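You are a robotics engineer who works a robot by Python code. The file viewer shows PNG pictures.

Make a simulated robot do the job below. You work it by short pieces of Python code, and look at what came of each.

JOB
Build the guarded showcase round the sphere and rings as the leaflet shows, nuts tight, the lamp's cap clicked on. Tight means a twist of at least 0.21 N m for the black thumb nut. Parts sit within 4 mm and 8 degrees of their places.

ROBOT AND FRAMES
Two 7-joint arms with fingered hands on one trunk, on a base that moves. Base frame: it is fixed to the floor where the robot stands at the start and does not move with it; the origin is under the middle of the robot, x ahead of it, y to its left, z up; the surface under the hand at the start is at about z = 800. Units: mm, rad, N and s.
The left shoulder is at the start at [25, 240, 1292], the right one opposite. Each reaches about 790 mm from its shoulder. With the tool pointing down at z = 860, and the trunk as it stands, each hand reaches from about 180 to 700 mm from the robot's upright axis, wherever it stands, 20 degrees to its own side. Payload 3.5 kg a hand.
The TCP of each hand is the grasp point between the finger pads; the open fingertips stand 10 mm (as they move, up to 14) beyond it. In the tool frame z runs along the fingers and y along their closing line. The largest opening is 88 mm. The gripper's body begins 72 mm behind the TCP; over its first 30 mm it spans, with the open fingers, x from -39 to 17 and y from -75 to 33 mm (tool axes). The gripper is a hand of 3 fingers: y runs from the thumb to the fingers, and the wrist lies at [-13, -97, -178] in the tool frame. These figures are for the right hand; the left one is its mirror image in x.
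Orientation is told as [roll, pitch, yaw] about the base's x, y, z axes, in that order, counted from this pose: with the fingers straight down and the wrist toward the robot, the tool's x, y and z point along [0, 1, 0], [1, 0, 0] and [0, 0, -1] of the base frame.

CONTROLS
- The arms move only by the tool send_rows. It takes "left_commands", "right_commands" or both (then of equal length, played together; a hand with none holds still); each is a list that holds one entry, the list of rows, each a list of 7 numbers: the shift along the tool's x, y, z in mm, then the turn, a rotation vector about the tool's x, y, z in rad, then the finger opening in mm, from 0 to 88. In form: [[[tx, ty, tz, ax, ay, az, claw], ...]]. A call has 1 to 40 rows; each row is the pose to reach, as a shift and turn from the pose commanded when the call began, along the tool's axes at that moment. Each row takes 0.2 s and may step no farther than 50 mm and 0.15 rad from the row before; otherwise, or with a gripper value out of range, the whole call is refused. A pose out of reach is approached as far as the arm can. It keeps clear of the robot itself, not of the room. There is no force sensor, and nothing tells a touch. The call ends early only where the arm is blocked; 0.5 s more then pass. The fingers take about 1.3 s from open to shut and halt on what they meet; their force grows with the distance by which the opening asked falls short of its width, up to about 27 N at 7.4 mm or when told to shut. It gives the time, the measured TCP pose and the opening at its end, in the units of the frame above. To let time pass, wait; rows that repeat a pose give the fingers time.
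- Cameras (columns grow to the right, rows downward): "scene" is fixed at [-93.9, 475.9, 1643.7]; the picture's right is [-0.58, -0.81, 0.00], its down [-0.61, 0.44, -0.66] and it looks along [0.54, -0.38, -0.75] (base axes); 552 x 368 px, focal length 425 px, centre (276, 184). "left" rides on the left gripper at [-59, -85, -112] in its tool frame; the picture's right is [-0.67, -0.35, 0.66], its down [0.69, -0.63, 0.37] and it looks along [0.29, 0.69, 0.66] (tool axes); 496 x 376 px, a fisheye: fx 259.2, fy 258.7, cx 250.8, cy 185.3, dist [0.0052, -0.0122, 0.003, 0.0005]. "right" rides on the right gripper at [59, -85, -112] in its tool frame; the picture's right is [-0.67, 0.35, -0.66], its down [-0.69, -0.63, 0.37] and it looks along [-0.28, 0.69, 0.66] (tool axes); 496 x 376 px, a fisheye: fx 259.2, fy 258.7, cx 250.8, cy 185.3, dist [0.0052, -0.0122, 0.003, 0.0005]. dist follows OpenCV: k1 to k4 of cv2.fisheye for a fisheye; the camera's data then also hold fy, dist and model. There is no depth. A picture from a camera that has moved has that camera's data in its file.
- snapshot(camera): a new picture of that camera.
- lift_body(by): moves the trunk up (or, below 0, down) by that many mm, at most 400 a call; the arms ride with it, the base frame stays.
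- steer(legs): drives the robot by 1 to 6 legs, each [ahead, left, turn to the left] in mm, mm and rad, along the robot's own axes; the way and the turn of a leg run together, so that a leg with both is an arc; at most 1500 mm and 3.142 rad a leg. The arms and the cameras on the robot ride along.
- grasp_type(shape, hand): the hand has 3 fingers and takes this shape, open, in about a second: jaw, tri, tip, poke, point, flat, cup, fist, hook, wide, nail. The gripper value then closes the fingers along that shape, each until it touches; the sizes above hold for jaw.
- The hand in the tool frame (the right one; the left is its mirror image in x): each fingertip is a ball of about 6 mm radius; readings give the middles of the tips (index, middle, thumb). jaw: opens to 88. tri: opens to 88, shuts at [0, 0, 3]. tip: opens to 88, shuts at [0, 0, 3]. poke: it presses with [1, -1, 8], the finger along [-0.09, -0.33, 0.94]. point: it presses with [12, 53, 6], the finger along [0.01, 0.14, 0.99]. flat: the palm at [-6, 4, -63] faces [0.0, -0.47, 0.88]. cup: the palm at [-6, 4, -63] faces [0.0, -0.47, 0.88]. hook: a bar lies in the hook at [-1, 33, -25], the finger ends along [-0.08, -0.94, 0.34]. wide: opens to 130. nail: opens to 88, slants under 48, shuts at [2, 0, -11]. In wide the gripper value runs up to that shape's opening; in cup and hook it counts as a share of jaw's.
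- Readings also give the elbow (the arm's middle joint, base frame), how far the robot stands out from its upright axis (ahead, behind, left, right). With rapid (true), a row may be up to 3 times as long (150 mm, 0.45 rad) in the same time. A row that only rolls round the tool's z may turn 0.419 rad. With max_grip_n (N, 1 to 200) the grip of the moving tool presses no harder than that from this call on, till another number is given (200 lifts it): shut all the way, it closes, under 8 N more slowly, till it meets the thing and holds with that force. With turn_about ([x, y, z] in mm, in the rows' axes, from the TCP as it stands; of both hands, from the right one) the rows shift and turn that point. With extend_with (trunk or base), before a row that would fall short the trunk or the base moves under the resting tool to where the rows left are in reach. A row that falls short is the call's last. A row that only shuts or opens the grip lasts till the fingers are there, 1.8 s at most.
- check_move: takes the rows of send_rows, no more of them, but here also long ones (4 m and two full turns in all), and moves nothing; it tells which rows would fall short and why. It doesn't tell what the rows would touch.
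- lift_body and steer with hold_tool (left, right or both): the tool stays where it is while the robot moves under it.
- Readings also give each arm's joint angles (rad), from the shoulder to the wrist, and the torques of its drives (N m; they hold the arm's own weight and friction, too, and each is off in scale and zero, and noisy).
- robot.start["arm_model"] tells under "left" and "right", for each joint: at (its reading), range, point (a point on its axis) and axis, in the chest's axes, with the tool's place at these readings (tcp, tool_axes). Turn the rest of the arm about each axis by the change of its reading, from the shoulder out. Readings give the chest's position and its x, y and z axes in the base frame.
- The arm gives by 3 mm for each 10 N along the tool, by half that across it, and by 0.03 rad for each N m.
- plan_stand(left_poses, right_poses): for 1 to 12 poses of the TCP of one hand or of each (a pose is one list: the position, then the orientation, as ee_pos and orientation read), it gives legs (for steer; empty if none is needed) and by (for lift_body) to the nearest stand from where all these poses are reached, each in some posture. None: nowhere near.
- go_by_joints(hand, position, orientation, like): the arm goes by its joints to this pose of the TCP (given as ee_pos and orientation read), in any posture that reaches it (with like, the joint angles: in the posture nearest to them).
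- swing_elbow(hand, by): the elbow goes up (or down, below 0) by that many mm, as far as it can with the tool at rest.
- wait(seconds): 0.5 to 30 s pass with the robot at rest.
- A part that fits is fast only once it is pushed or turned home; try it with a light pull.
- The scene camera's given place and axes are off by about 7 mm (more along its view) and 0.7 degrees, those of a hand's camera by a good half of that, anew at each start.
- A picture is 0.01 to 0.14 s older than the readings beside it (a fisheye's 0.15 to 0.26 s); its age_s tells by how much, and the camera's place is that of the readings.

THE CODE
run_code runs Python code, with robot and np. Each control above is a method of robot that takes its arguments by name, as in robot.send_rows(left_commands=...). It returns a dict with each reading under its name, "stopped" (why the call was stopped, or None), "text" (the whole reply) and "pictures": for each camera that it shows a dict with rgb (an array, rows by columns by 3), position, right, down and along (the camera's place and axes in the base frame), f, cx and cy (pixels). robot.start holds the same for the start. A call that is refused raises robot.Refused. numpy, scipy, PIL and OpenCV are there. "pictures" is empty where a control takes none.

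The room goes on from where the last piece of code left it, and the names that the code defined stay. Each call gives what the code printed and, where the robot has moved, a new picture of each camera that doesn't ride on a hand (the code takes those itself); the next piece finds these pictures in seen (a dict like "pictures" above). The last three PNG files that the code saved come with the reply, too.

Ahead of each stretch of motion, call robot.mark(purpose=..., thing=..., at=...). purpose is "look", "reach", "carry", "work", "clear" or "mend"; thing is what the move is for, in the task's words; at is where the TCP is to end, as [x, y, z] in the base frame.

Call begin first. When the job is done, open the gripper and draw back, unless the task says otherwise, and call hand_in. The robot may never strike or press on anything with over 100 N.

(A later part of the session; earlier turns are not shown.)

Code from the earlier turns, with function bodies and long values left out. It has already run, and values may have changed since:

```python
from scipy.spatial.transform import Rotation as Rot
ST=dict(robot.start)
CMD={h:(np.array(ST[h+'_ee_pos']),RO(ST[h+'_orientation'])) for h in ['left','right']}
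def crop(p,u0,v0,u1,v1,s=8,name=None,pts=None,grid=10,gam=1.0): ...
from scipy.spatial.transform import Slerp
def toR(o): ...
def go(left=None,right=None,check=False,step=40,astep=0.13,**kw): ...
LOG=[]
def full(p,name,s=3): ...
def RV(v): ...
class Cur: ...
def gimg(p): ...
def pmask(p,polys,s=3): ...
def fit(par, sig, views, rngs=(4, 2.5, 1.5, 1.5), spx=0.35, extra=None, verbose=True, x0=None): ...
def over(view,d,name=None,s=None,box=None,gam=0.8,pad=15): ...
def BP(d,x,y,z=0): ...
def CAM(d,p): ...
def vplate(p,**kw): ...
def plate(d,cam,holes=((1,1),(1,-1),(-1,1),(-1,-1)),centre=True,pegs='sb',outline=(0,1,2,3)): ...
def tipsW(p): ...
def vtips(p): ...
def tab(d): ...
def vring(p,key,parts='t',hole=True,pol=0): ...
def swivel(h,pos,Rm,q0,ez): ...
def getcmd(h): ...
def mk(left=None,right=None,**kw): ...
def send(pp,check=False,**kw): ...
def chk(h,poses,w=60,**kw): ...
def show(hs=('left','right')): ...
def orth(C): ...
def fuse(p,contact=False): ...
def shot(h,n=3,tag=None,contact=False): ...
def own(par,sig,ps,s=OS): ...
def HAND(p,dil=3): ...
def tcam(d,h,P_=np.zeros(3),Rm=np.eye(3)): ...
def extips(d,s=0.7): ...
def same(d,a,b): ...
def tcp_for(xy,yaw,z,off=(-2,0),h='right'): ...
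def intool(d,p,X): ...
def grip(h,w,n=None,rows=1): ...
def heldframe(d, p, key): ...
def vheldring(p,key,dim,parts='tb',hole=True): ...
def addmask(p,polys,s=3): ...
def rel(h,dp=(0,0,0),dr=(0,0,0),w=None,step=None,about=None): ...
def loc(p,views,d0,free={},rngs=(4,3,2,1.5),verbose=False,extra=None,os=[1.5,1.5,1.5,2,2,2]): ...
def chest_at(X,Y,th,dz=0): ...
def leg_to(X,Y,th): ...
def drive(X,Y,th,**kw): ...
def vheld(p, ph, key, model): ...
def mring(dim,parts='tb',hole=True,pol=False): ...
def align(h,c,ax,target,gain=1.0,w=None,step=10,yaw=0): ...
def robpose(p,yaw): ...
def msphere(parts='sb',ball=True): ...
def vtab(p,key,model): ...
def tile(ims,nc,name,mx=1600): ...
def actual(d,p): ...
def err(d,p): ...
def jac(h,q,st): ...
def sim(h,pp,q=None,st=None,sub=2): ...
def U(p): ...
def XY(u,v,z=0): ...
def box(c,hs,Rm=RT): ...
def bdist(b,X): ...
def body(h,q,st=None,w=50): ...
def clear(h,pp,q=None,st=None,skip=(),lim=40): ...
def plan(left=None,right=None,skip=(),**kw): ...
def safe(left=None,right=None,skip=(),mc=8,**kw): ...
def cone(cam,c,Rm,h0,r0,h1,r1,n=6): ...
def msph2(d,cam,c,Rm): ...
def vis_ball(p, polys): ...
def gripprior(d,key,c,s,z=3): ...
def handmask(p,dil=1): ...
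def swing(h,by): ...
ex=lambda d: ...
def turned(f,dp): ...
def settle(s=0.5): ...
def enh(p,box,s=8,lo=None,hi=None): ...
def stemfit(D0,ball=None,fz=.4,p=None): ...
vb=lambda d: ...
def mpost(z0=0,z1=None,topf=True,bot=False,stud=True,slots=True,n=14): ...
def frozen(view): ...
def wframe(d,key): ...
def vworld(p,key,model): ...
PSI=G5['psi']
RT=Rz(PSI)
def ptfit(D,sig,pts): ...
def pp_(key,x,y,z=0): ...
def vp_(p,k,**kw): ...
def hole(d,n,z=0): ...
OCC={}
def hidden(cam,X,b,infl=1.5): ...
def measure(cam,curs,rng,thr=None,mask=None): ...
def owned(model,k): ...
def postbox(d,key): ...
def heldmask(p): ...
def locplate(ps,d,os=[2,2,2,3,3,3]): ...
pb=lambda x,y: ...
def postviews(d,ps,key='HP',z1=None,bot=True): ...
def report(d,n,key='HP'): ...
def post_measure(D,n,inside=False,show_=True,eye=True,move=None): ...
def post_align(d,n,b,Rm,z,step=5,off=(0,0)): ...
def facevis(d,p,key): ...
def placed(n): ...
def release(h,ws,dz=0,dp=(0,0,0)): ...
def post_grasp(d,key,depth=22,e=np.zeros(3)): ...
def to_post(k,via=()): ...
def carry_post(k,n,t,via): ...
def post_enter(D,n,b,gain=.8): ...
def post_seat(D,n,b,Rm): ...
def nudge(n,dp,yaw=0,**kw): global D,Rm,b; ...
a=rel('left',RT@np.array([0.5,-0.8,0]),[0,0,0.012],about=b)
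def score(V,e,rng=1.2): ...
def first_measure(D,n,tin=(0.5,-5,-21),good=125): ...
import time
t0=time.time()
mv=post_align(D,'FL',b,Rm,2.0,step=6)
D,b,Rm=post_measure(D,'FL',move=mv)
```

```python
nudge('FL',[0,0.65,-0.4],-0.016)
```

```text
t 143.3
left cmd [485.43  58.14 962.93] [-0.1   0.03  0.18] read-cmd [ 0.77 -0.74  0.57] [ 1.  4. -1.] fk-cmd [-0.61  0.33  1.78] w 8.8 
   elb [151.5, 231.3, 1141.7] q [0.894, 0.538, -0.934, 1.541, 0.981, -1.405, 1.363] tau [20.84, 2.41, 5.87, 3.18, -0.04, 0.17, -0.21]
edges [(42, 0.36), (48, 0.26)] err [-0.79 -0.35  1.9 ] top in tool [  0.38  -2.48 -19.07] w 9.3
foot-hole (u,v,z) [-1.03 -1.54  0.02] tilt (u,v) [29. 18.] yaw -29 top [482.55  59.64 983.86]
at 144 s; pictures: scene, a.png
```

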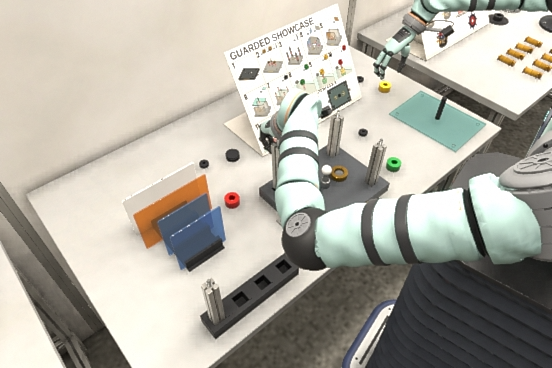

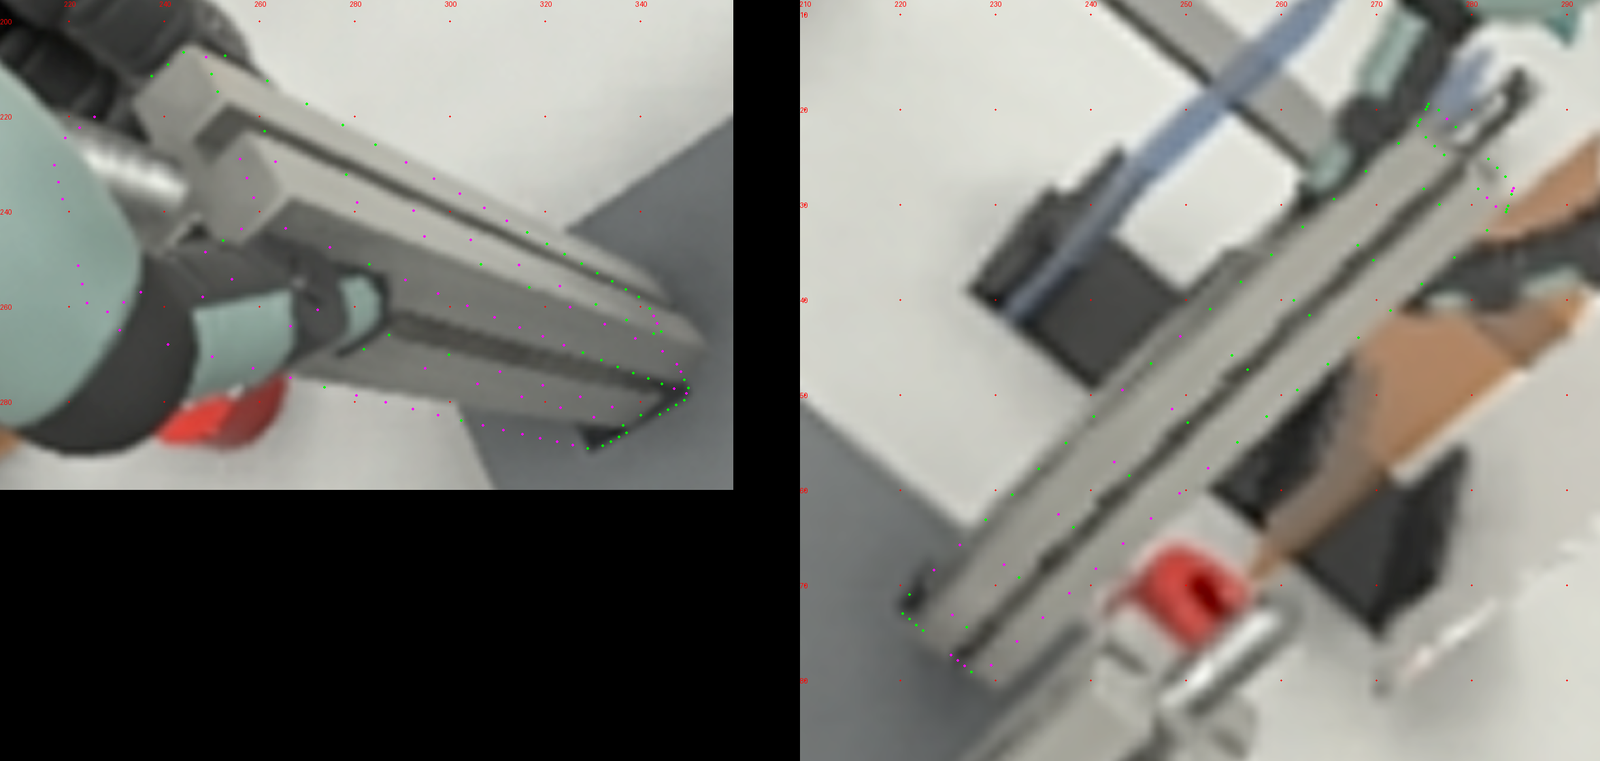

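```python
a=rel('left',[0,0,1.5],[0.04,0,-0.05],about=b)
send({'left':[(a[0],a[1],0.)]*2},max_grip_n=9);print(ST['left_fingertips'],ST['left_width']);settle(1.0);print(ST['left_fingertips'],ST['left_width'])
D,b,Rm=first_measure(D,'FL',tin=(-0.5,-5.5,-21))
```

```text
[[-5.6, 10.5, 3.3], [9.8, 10.2, 3.8], [-0.3, -16.2, 3.0]] 10.0
[[-4.6, 10.9, 2.9], [9.1, 9.8, 3.9], [-0.2, -15.7, 3.1]] 10.9
score 132
edges [(105, 0.12), (69, 0.1)] err [-0.29  0.87 -0.83] top in tool [ -2.    -6.11 -20.46] w 10.9
foot-hole (u,v,z) [ 2.08 -4.95  0.37] tilt (u,v) [-14.  -8.] yaw 49 top [479.76  51.83 984.27]
at 146 s; pictures: scene, a.png
```

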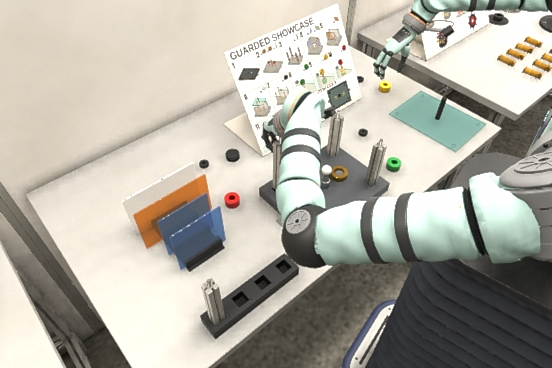

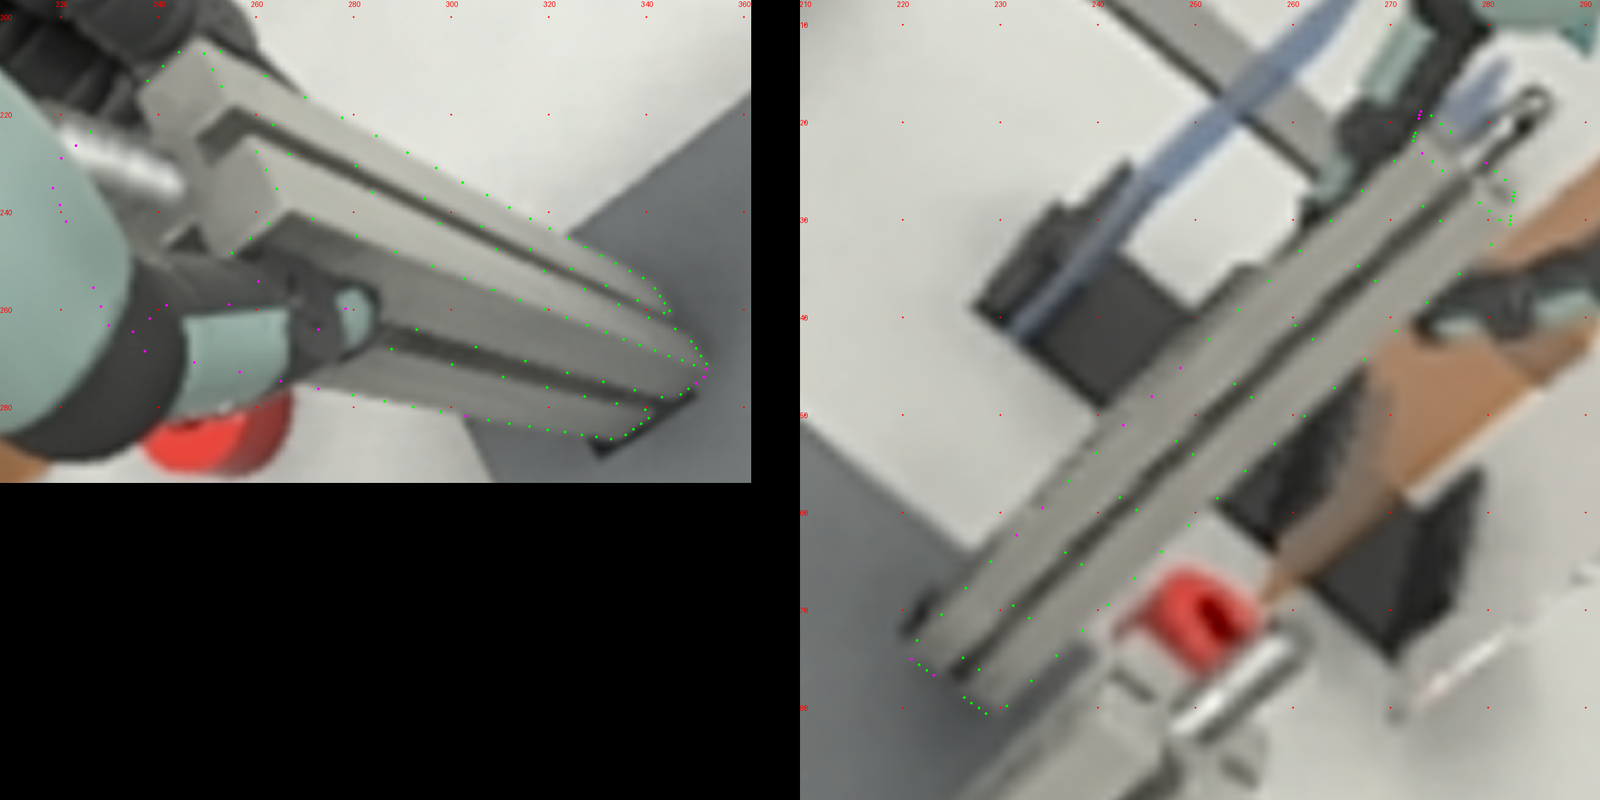

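```python
old=CMD['left']
a=align('left',b,Rm[:,2],hole(D,'FL',1.8)+RT@[0.2,-0.5,0],yaw=-0.8*D['HP_a'][2]/1000,step=4)
go(left=[rel('left',[0,0,1.6],step=4),a]);settle()
D,b,Rm=post_measure(D,'FL',move=(old,CMD['left']));print(ST['left_fingertips'])
```

```text
t 146.7
left cmd [484.8   57.8  965.77] [-0.07  0.04  0.1 ] read-cmd [-0.6   0.9   1.63] [6. 1. 0.] fk-cmd [-0.94  0.18  1.94] w 11.0 
   elb [153.3, 234.9, 1145.4] q [0.913, 0.548, -0.946, 1.539, 1.018, -1.391, 1.265] tau [20.54, 2.84, 6.06, 3.17, -0.07, 0.2, -0.21]
edges [(108, 0.12), (70, 0.14)] err [-1.18 -0.22  1.82] top in tool [ -2.07  -6.75 -20.69] w 11.0
foot-hole (u,v,z) [-0.63 -0.59  4.72] tilt (u,v) [-5. -7.] yaw 4 top [477.9   56.2  988.64]
[[-6.4, 10.3, 2.8], [9.1, 9.8, 3.9], [-0.2, -15.7, 3.1]]
at 147 s; pictures: scene, a.png
```

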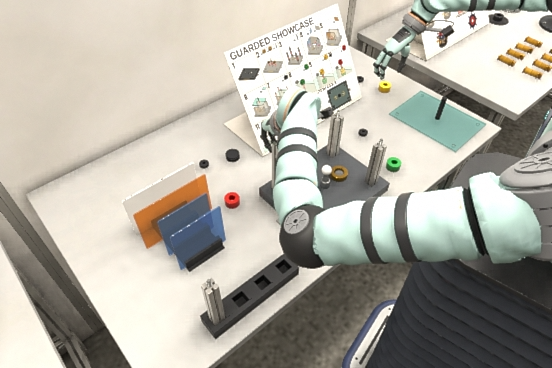

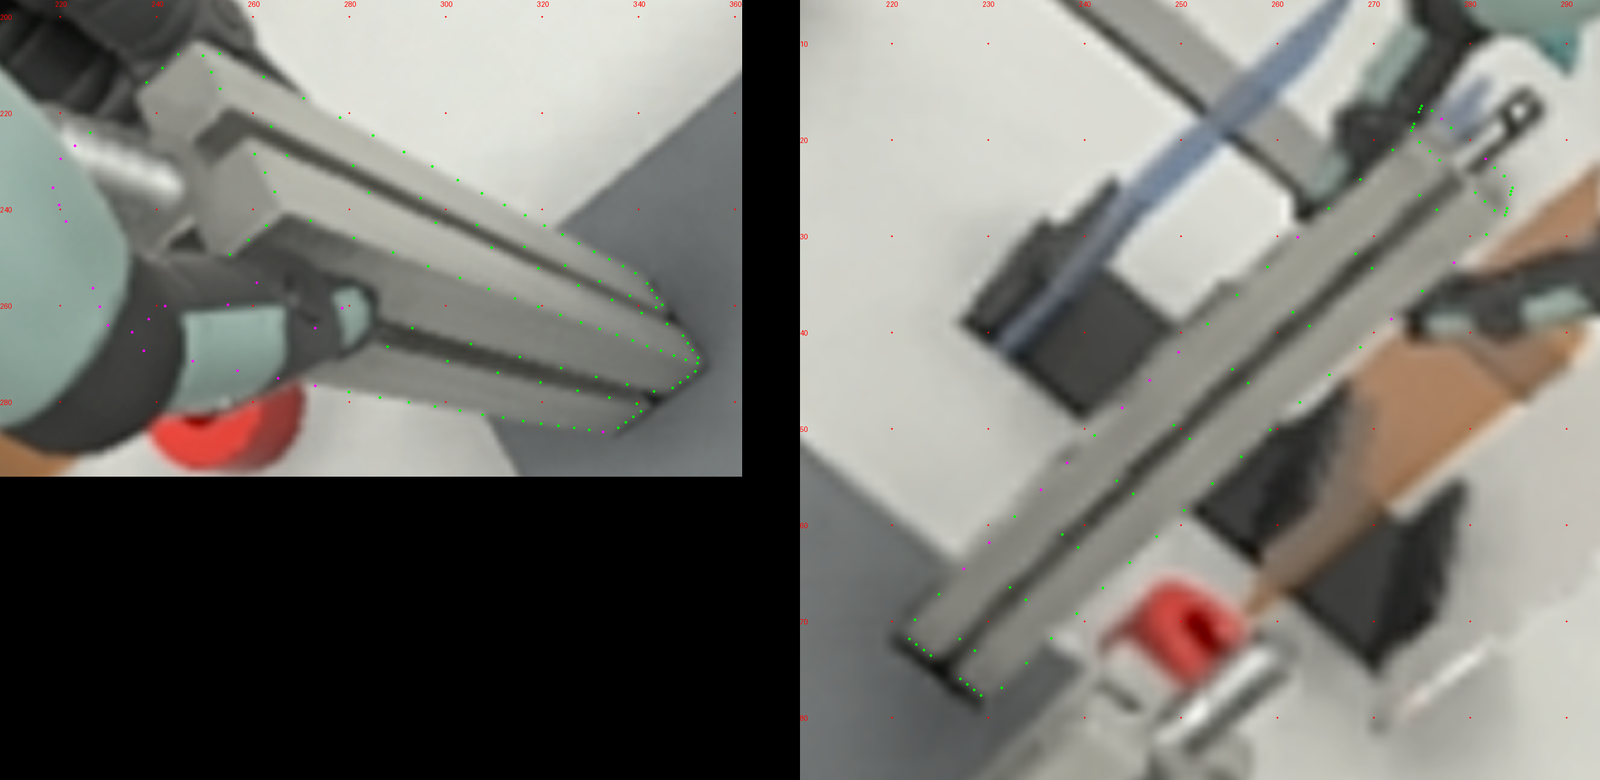

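```python
nudge('FL',[0.4,0.5,-3.0])
```

```text
t 147.8
left cmd [485.15  58.33 962.77] [-0.07  0.04  0.1 ] read-cmd [-1.35  0.77  0.63] [6. 1. 1.] fk-cmd [-1.32  0.76  2.99] w 11.0 
   elb [151.9, 235.2, 1143.1] q [0.909, 0.548, -0.946, 1.536, 1.012, -1.384, 1.26] tau [21.25, 2.06, 5.53, 2.82, -0.09, 0.2, -0.21]
edges [(105, 0.12), (66, 0.23)] err [-0.96 -0.13  2.41] top in tool [ -1.94  -6.76 -20.82] w 11.0
foot-hole (u,v,z) [-0.06  0.05  2.43] tilt (u,v) [-5. -7.] yaw 5 top [478.47  56.93 986.35]
at 148 s; pictures: scene, a.png
```

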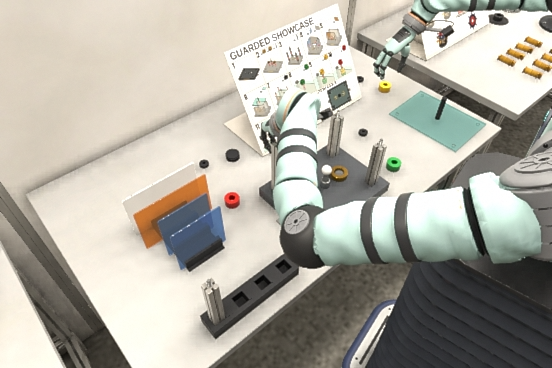

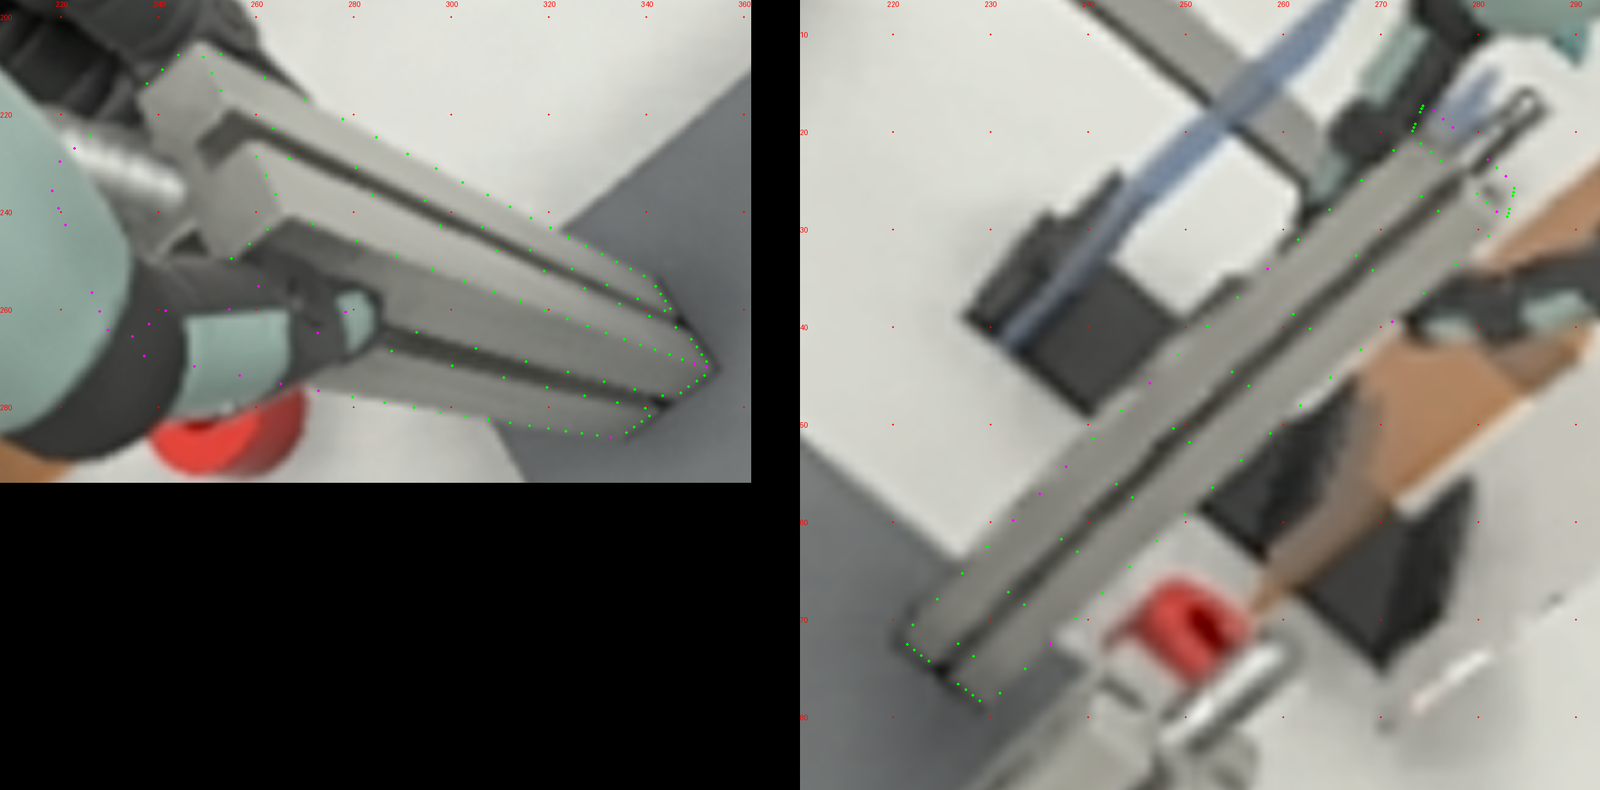

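```python
def enter(n,dz,dp=(0,0)):
    global D,b,Rm
    old=CMD['left'];p0,Rm0=old;c=RT@np.array([dp[0],dp[1],0.])
    send({'left':[(p0+c+[0,0,-dz*.35],Rm0,0.),(p0+c+[0,0,-dz*.7],Rm0,0.),(p0+c+[0,0,-dz],Rm0,0.)]});settle();show(['left'])
    D,b,Rm=post_measure(D,n,move=(old,CMD['left']),inside=True)
enter('FL',6.3)
```

```text
t 149.7
left cmd [485.15  58.33 956.47] [-0.07  0.04  0.1 ] read-cmd [-1.45  0.77  5.13] [4. 1. 2.] fk-cmd [-1.11  0.03  6.73] w 11.3 
   elb [155.3, 234.3, 1143.3] q [0.908, 0.543, -0.948, 1.522, 1.007, -1.372, 1.251] tau [15.26, 2.69, 3.27, 0.9, 0.12, -0.25, -0.29]
edges [(91, 0.13), (62, 0.16)] err [-1.17 -0.04  6.27] top in tool [ -2.11  -6.39 -20.87] w 11.3
foot-hole (u,v,z) [-0.51  1.06  0.03] tilt (u,v) [ -1. -13.] yaw 7 top [478.58  56.95 983.95]
at 150 s; pictures: scene, a.png
```

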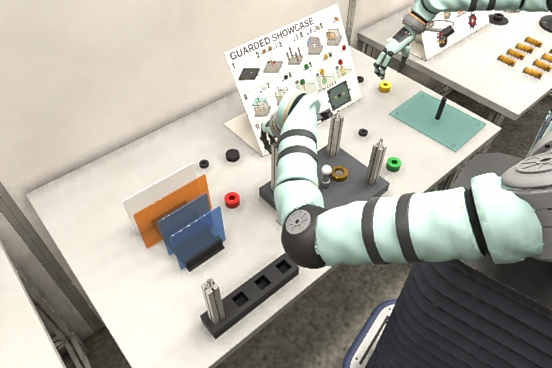

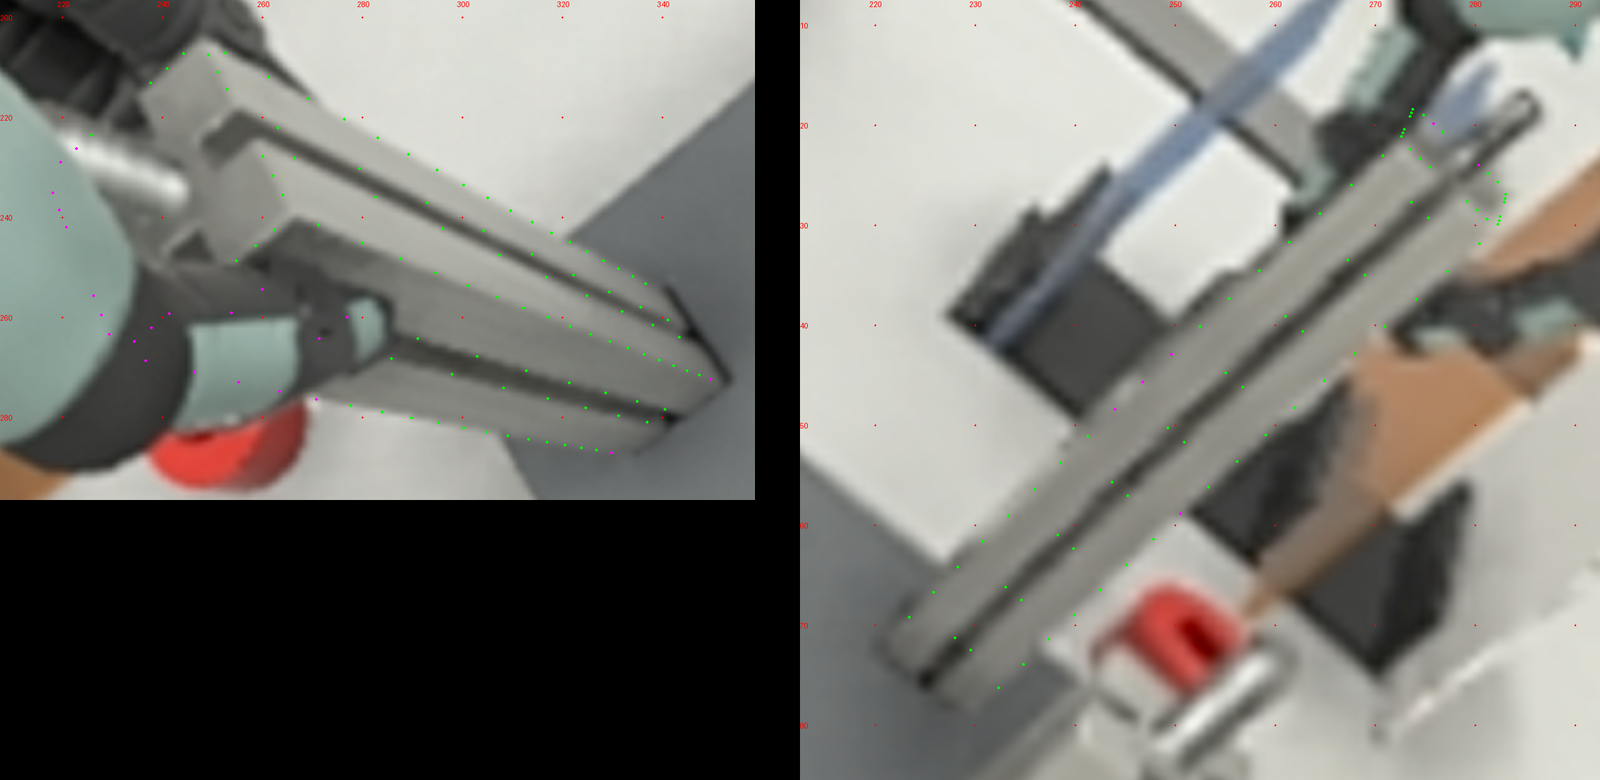

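```python
old=CMD['left'];p0,Rm0=old
send({'left':[(p0+RT@[0.1,-0.2,2.5],Rm0,0.),(p0+RT@[0.3,-0.7,4.9],Rm0,0.)]});settle();show(['left'])
D,b,Rm=post_measure(D,'FL',move=((old[0]+[0,0,4.2],old[1]),CMD['left']))
```

```text
t 150.8
left cmd [485.51  57.66 961.37] [-0.07  0.04  0.1 ] read-cmd [-1.91  1.04  0.53] [ 6. -0.  2.] fk-cmd [-0.2  -0.59  2.12] w 11.1 
   elb [151.7, 234.2, 1145.1] q [0.908, 0.543, -0.948, 1.531, 1.005, -1.379, 1.258] tau [20.44, 2.45, 5.43, 2.67, 0.03, 0.19, -0.26]
edges [(93, 0.14), (65, 0.13)] err [-1.22  1.07 -0.48] top in tool [ -2.04  -6.26 -20.45] w 11.1
foot-hole (u,v,z) [-0.02  2.03 -2.25] tilt (u,v) [ -2. -17.] yaw 13 top [478.96  57.38 981.66]
at 151 s; pictures: scene, a.png
```

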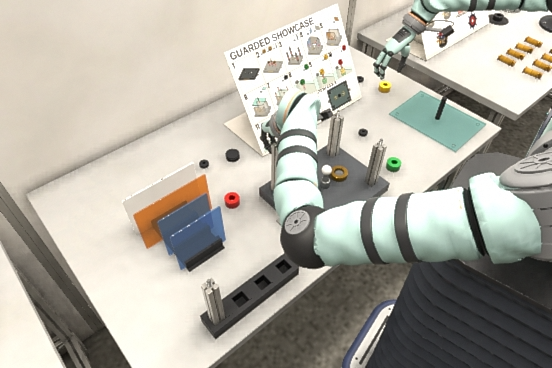

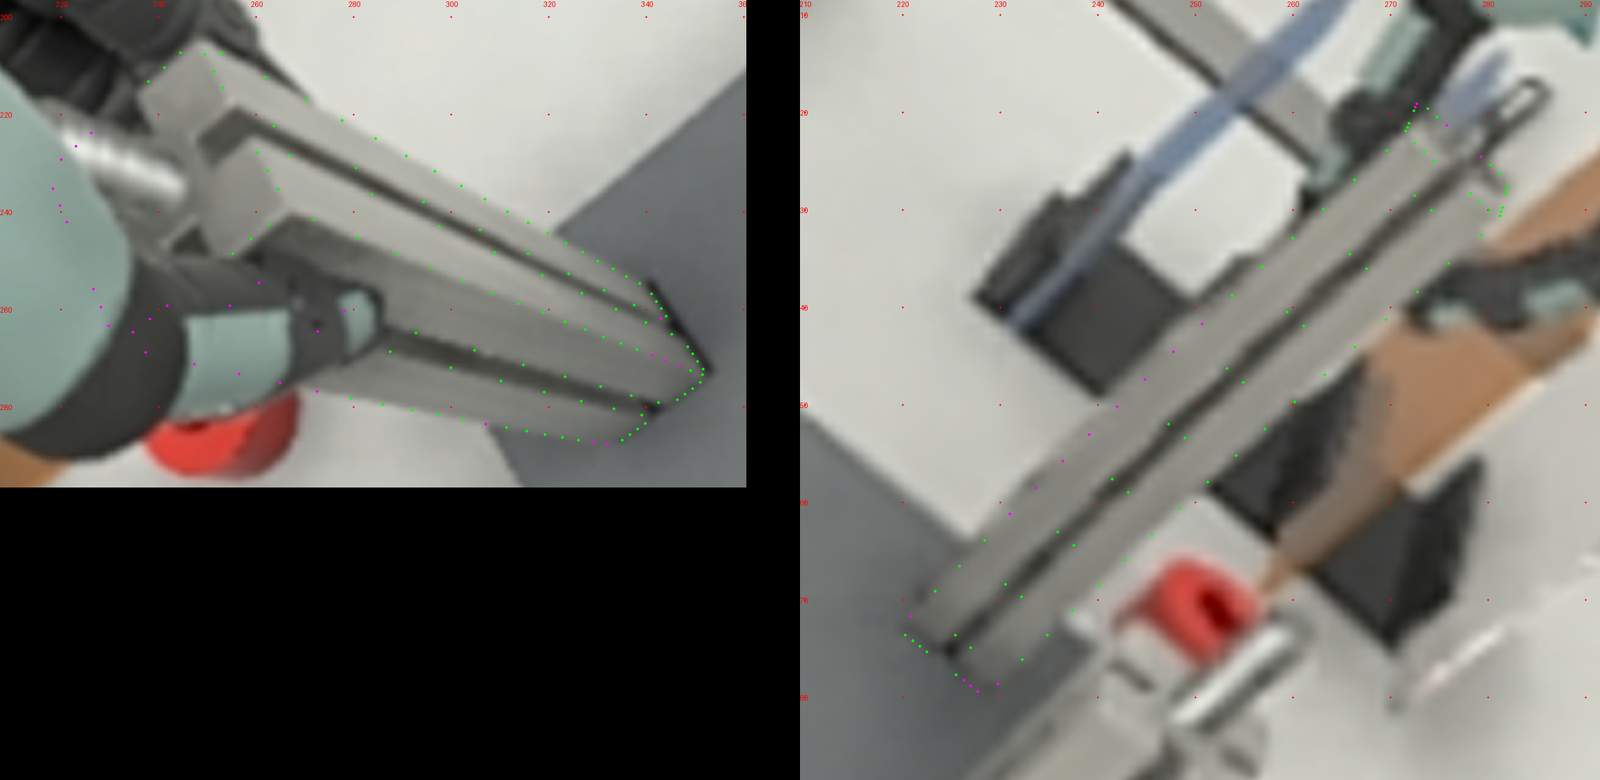

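```python
D['HP']=D['HP']+[0,-0.7,2.6];D['HP_a']=np.array([10.,-2,8])
D,b,Rm=post_measure(D,'FL')
pl=LOG[-2] if isinstance(LOG,list) else None
print(type(LOG))
```

```text
edges [(99, 0.13), (68, 0.2)] err [-1.16  1.03 -0.07] top in tool [ -2.35  -6.87 -20.98] w 11.1
foot-hole (u,v,z) [ 0.28  2.02 -1.24] tilt (u,v) [ -7. -19.] yaw 14 top [478.51  57.04 982.65]
<class 'list'>
at 151 s; pictures: a.png
```

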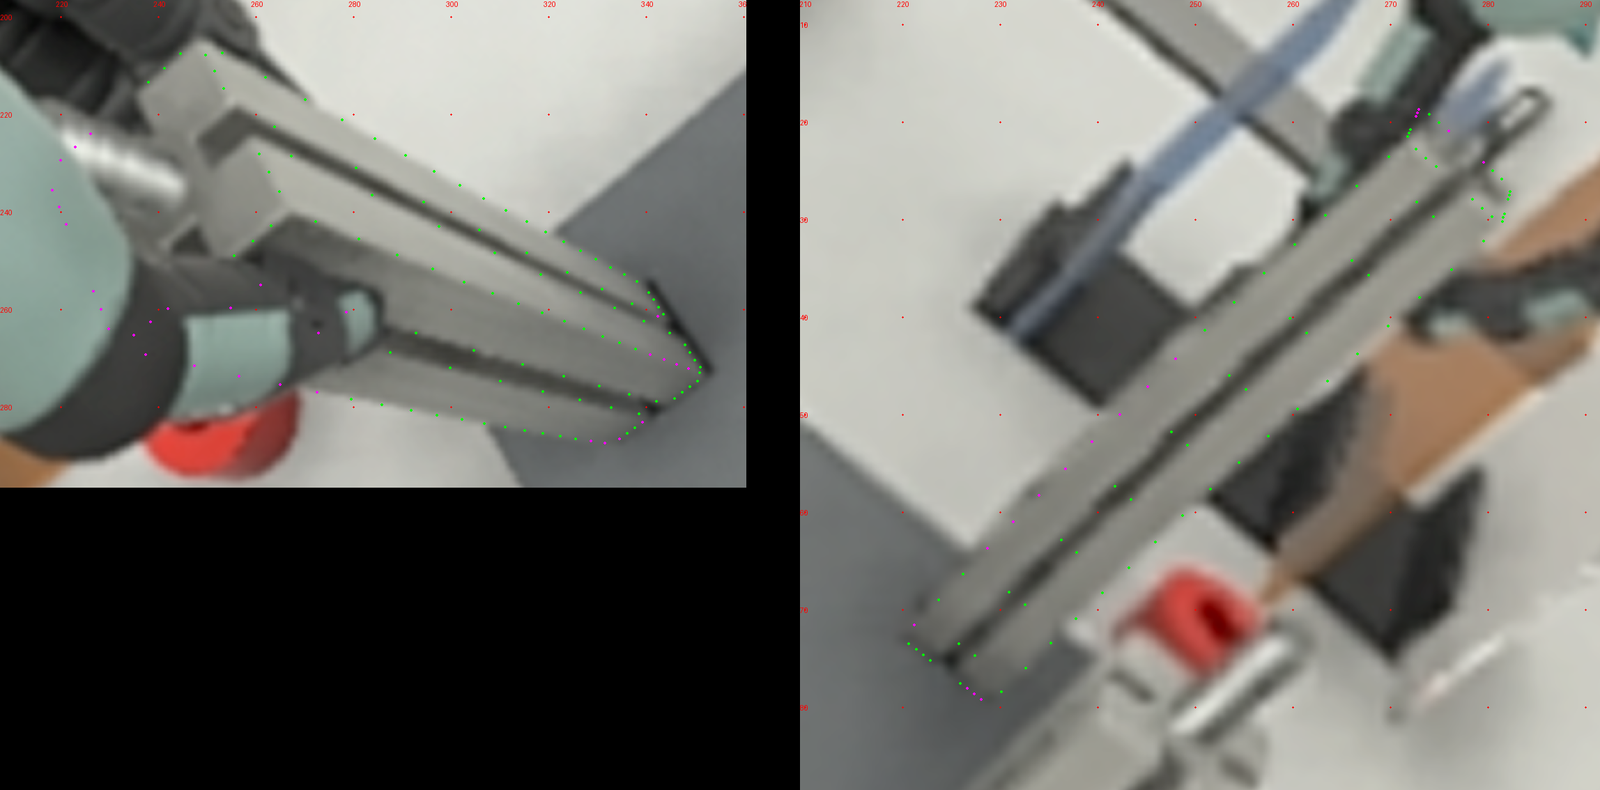

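```python
D['HP']=D['HP']+[0,-0.3,1.2]
nudge('FL',[0,-1.1,1.2],-0.005)
```

```text
t 151.6
left cmd [485.6   56.53 962.57] [-0.07  0.04  0.09] read-cmd [-0.2  -0.03  0.73] [-4. -1. -1.] fk-cmd [ 0.1  -1.2   1.25] w 11.1 
   elb [151.7, 234.2, 1145.1] q [0.908, 0.543, -0.946, 1.529, 1.012, -1.368, 1.248] tau [20.96, 2.74, 6.2, 3.57, -0.03, 0.32, -0.17]
edges [(103, 0.13), (68, 0.26)] err [-0.93 -0.38  1.91] top in tool [ -2.66  -6.87 -20.88] w 11.1
foot-hole (u,v,z) [-0.16 -0.44  1.88] tilt (u,v) [ -3. -20.] yaw 2 top [478.87  54.4  985.78]
at 152 s; pictures: scene, a.png
```

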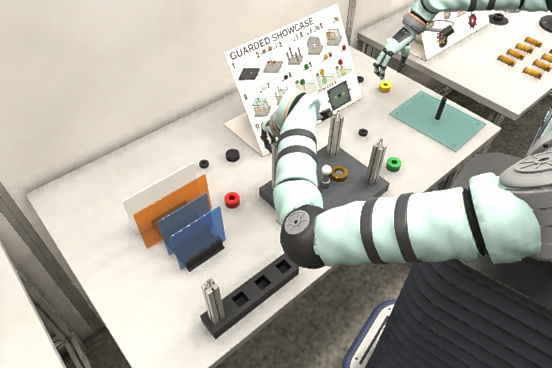

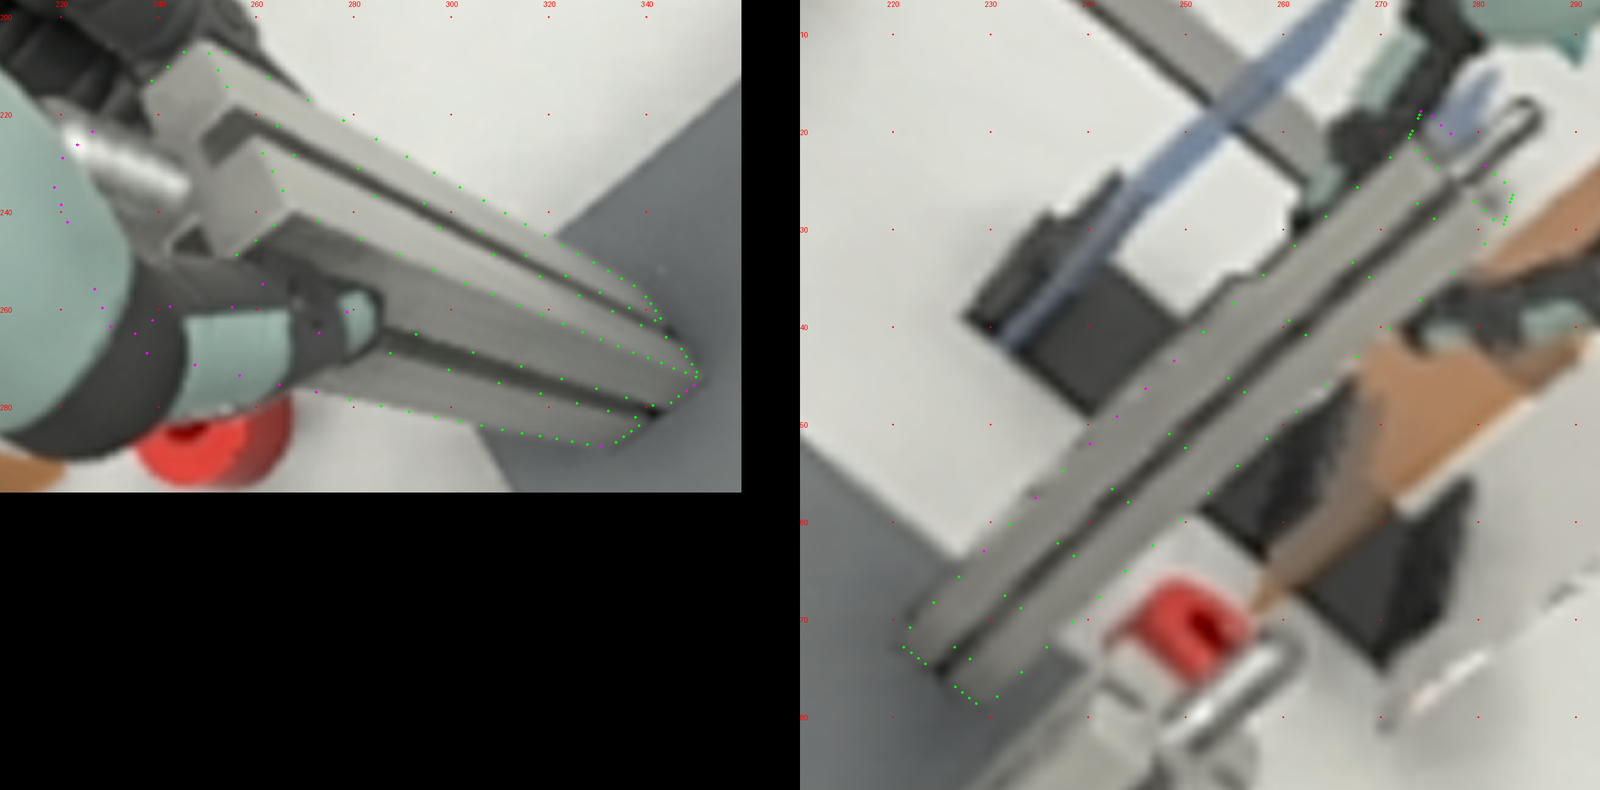

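```python
enter('FL',4.5,(0.15,-0.1))
```

```text
t 153.5
left cmd [485.76  56.45 958.07] [-0.07  0.04  0.09] read-cmd [0.24 0.45 1.23] [-5. -1.  0.] fk-cmd [-0.41 -0.21  1.52] w 10.7 
   elb [149.4, 231.4, 1140.8] q [0.902, 0.541, -0.948, 1.522, 1.004, -1.358, 1.243] tau [20.81, 2.22, 5.71, 3.13, -0.03, 0.22, -0.18]
edges [(86, 0.12), (60, 0.16)] err [-0.87  1.08  0.24] top in tool [ -1.45  -5.44 -19.64] w 10.7
foot-hole (u,v,z) [-0.05  0.38 -5.72] tilt (u,v) [  7. -10.] yaw -6 top [480.26  56.99 978.2 ]
at 154 s; pictures: scene, a.png
```

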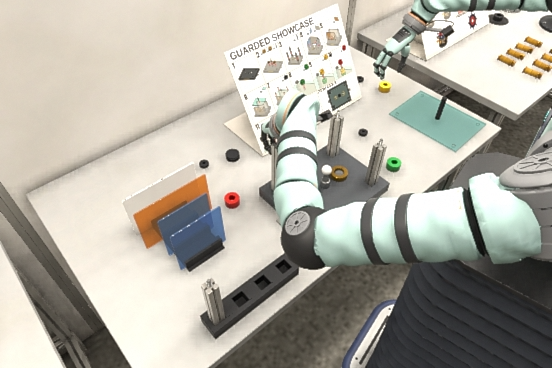

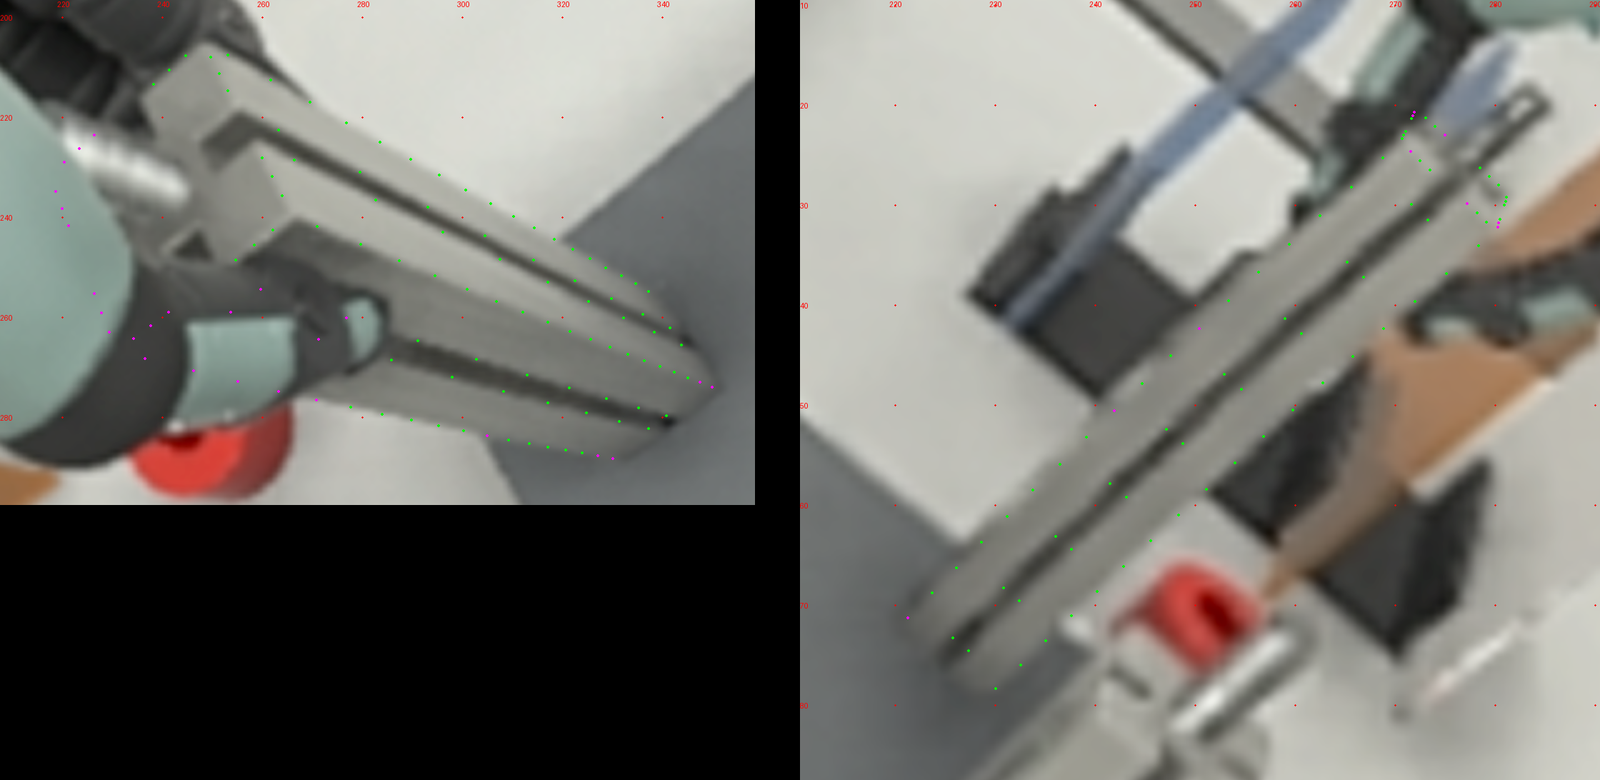

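```python
robot.mark(purpose='work',thing='post, pressed into its socket',at=(CMD['left'][0]-[0,0,23]).tolist())
D,b,Rm=post_seat(D,'FL',b+[0,0,1.7],Rm)
```

```text
t 154.8
left cmd [485.09  57.28 934.28] [-0.07  0.04  0.09] read-cmd [-0.09  0.12  2.72] [-3. -1. -1.] fk-cmd [-1.85 -1.37  6.29] w 10.7 
   elb [150.9, 231.9, 1133.1] q [0.878, 0.518, -0.962, 1.475, 0.956, -1.299, 1.213] tau [16.34, 1.49, 3.18, 1.49, 0.37, 0.1, -0.29]
edges [(86, 0.12), (62, 0.13)] err [-0.56 -0.97  5.51] top in tool [ -1.32  -5.82 -20.78] w 10.6
foot-hole (u,v,z) [ -0.73  -0.7  -23.07] tilt (u,v) [ 6. -9.] yaw -12 top [479.62  55.99 960.85]
at 155 s; pictures: scene, a.png
```

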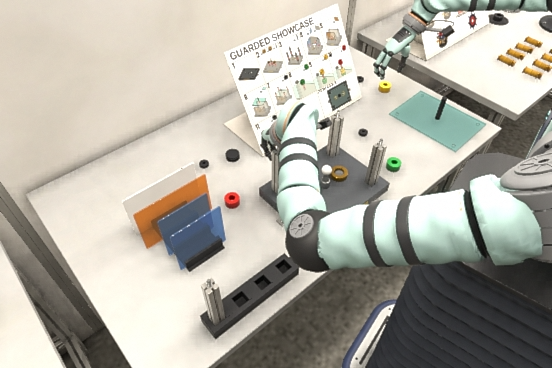

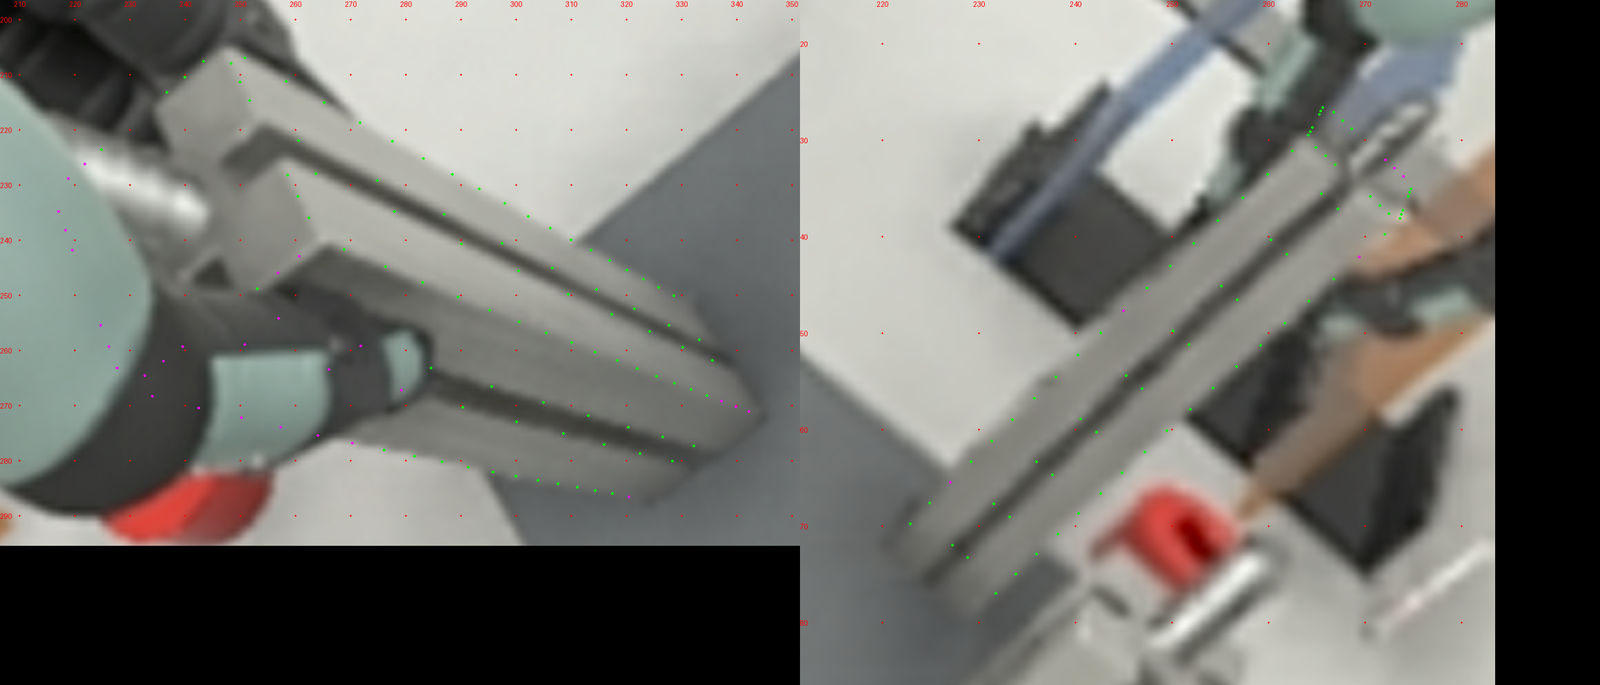

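```python
robot.mark(purpose='clear',thing='post',at=(CMD['left'][0]+[0,0,66]).tolist())
p0,Rm0=CMD['left'];R1=toR(PSI);sl=Slerp([0,1],Rot.from_matrix(np.array([Rm0,R1])))
send({'left':[(p0+[0,0,2],Rm0,24.),(p0+[0,0,3],Rm0,36.),(p0+[-1,0,10],Rm0,44.),(p0+[-2,0,36],sl(.5).as_matrix(),44.),(p0+[-3,0,67],R1,44.)]})
placed('FL')
t=to_post(1)
```

```text
13 rows: every row is in reach
  left elbow z min 1159 end [ -85.01  357.22 1234.53] q [ 0.29  1.4  -0.72  1.76  1.26 -0.61  0.49] | clear {}
t 161.1
left cmd [273.11 358.49 935.32] [0.   0.   0.09] read-cmd [ 0.49  1.01 -0.42] [-3.  2.  0.] fk-cmd [-0.84 -0.01  2.47] w 44.7 
   elb [-86.1, 360.1, 1229.6] q [0.283, 1.398, -0.689, 1.763, 1.274, -0.637, 0.483] tau [10.94, 8.41, 5.75, 0.91, 0.12, 0.23, -0.21]
top in tool [  3.46  -1.94 -22.9 ]
at 162 s; pictures: scene, a.png
```

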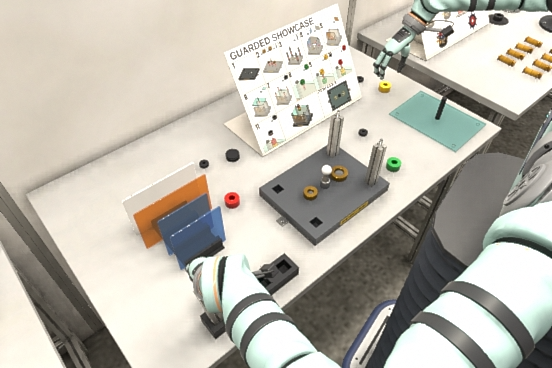

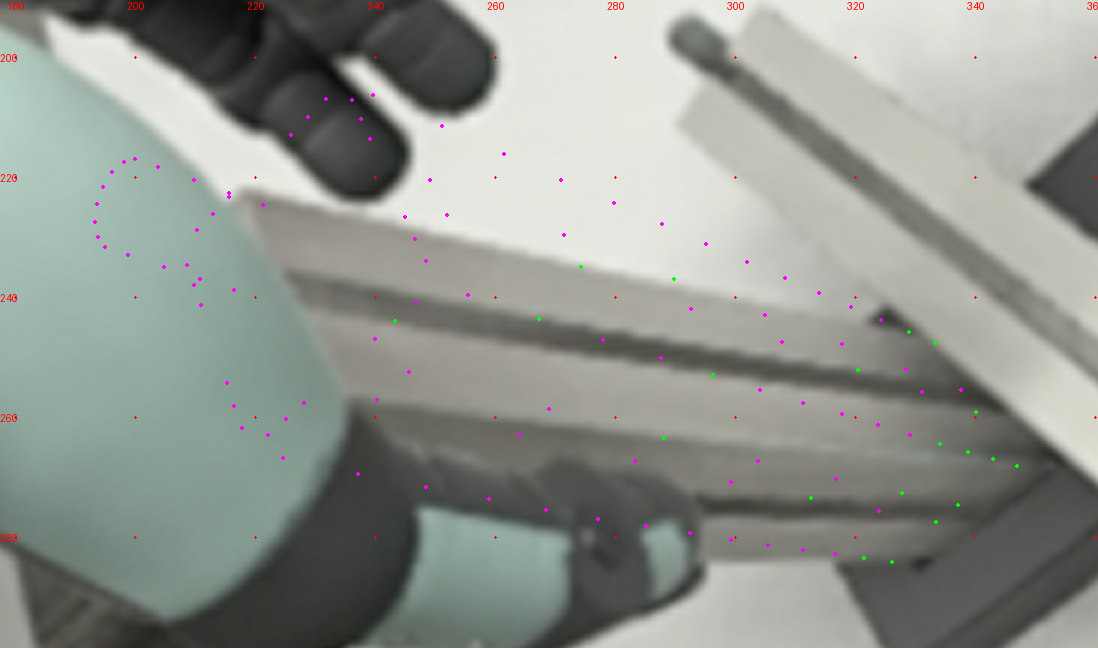

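```python
pl=shot('left',4);pr=shot('right',4);psn=shot('scene',4)
full(pl,'a.png',3);crop(psn,170,230,320,350,8,'b.png');full(pr,'c.png',3)
print(ST['left_fingertips'],ST['left_width'])
```

```text
[[-5.0, 28.0, 2.6], [9.7, 27.5, 3.3], [-0.4, -28.1, 3.0]] 44.7
at 162 s; pictures: a.png, b.png, c.png
```

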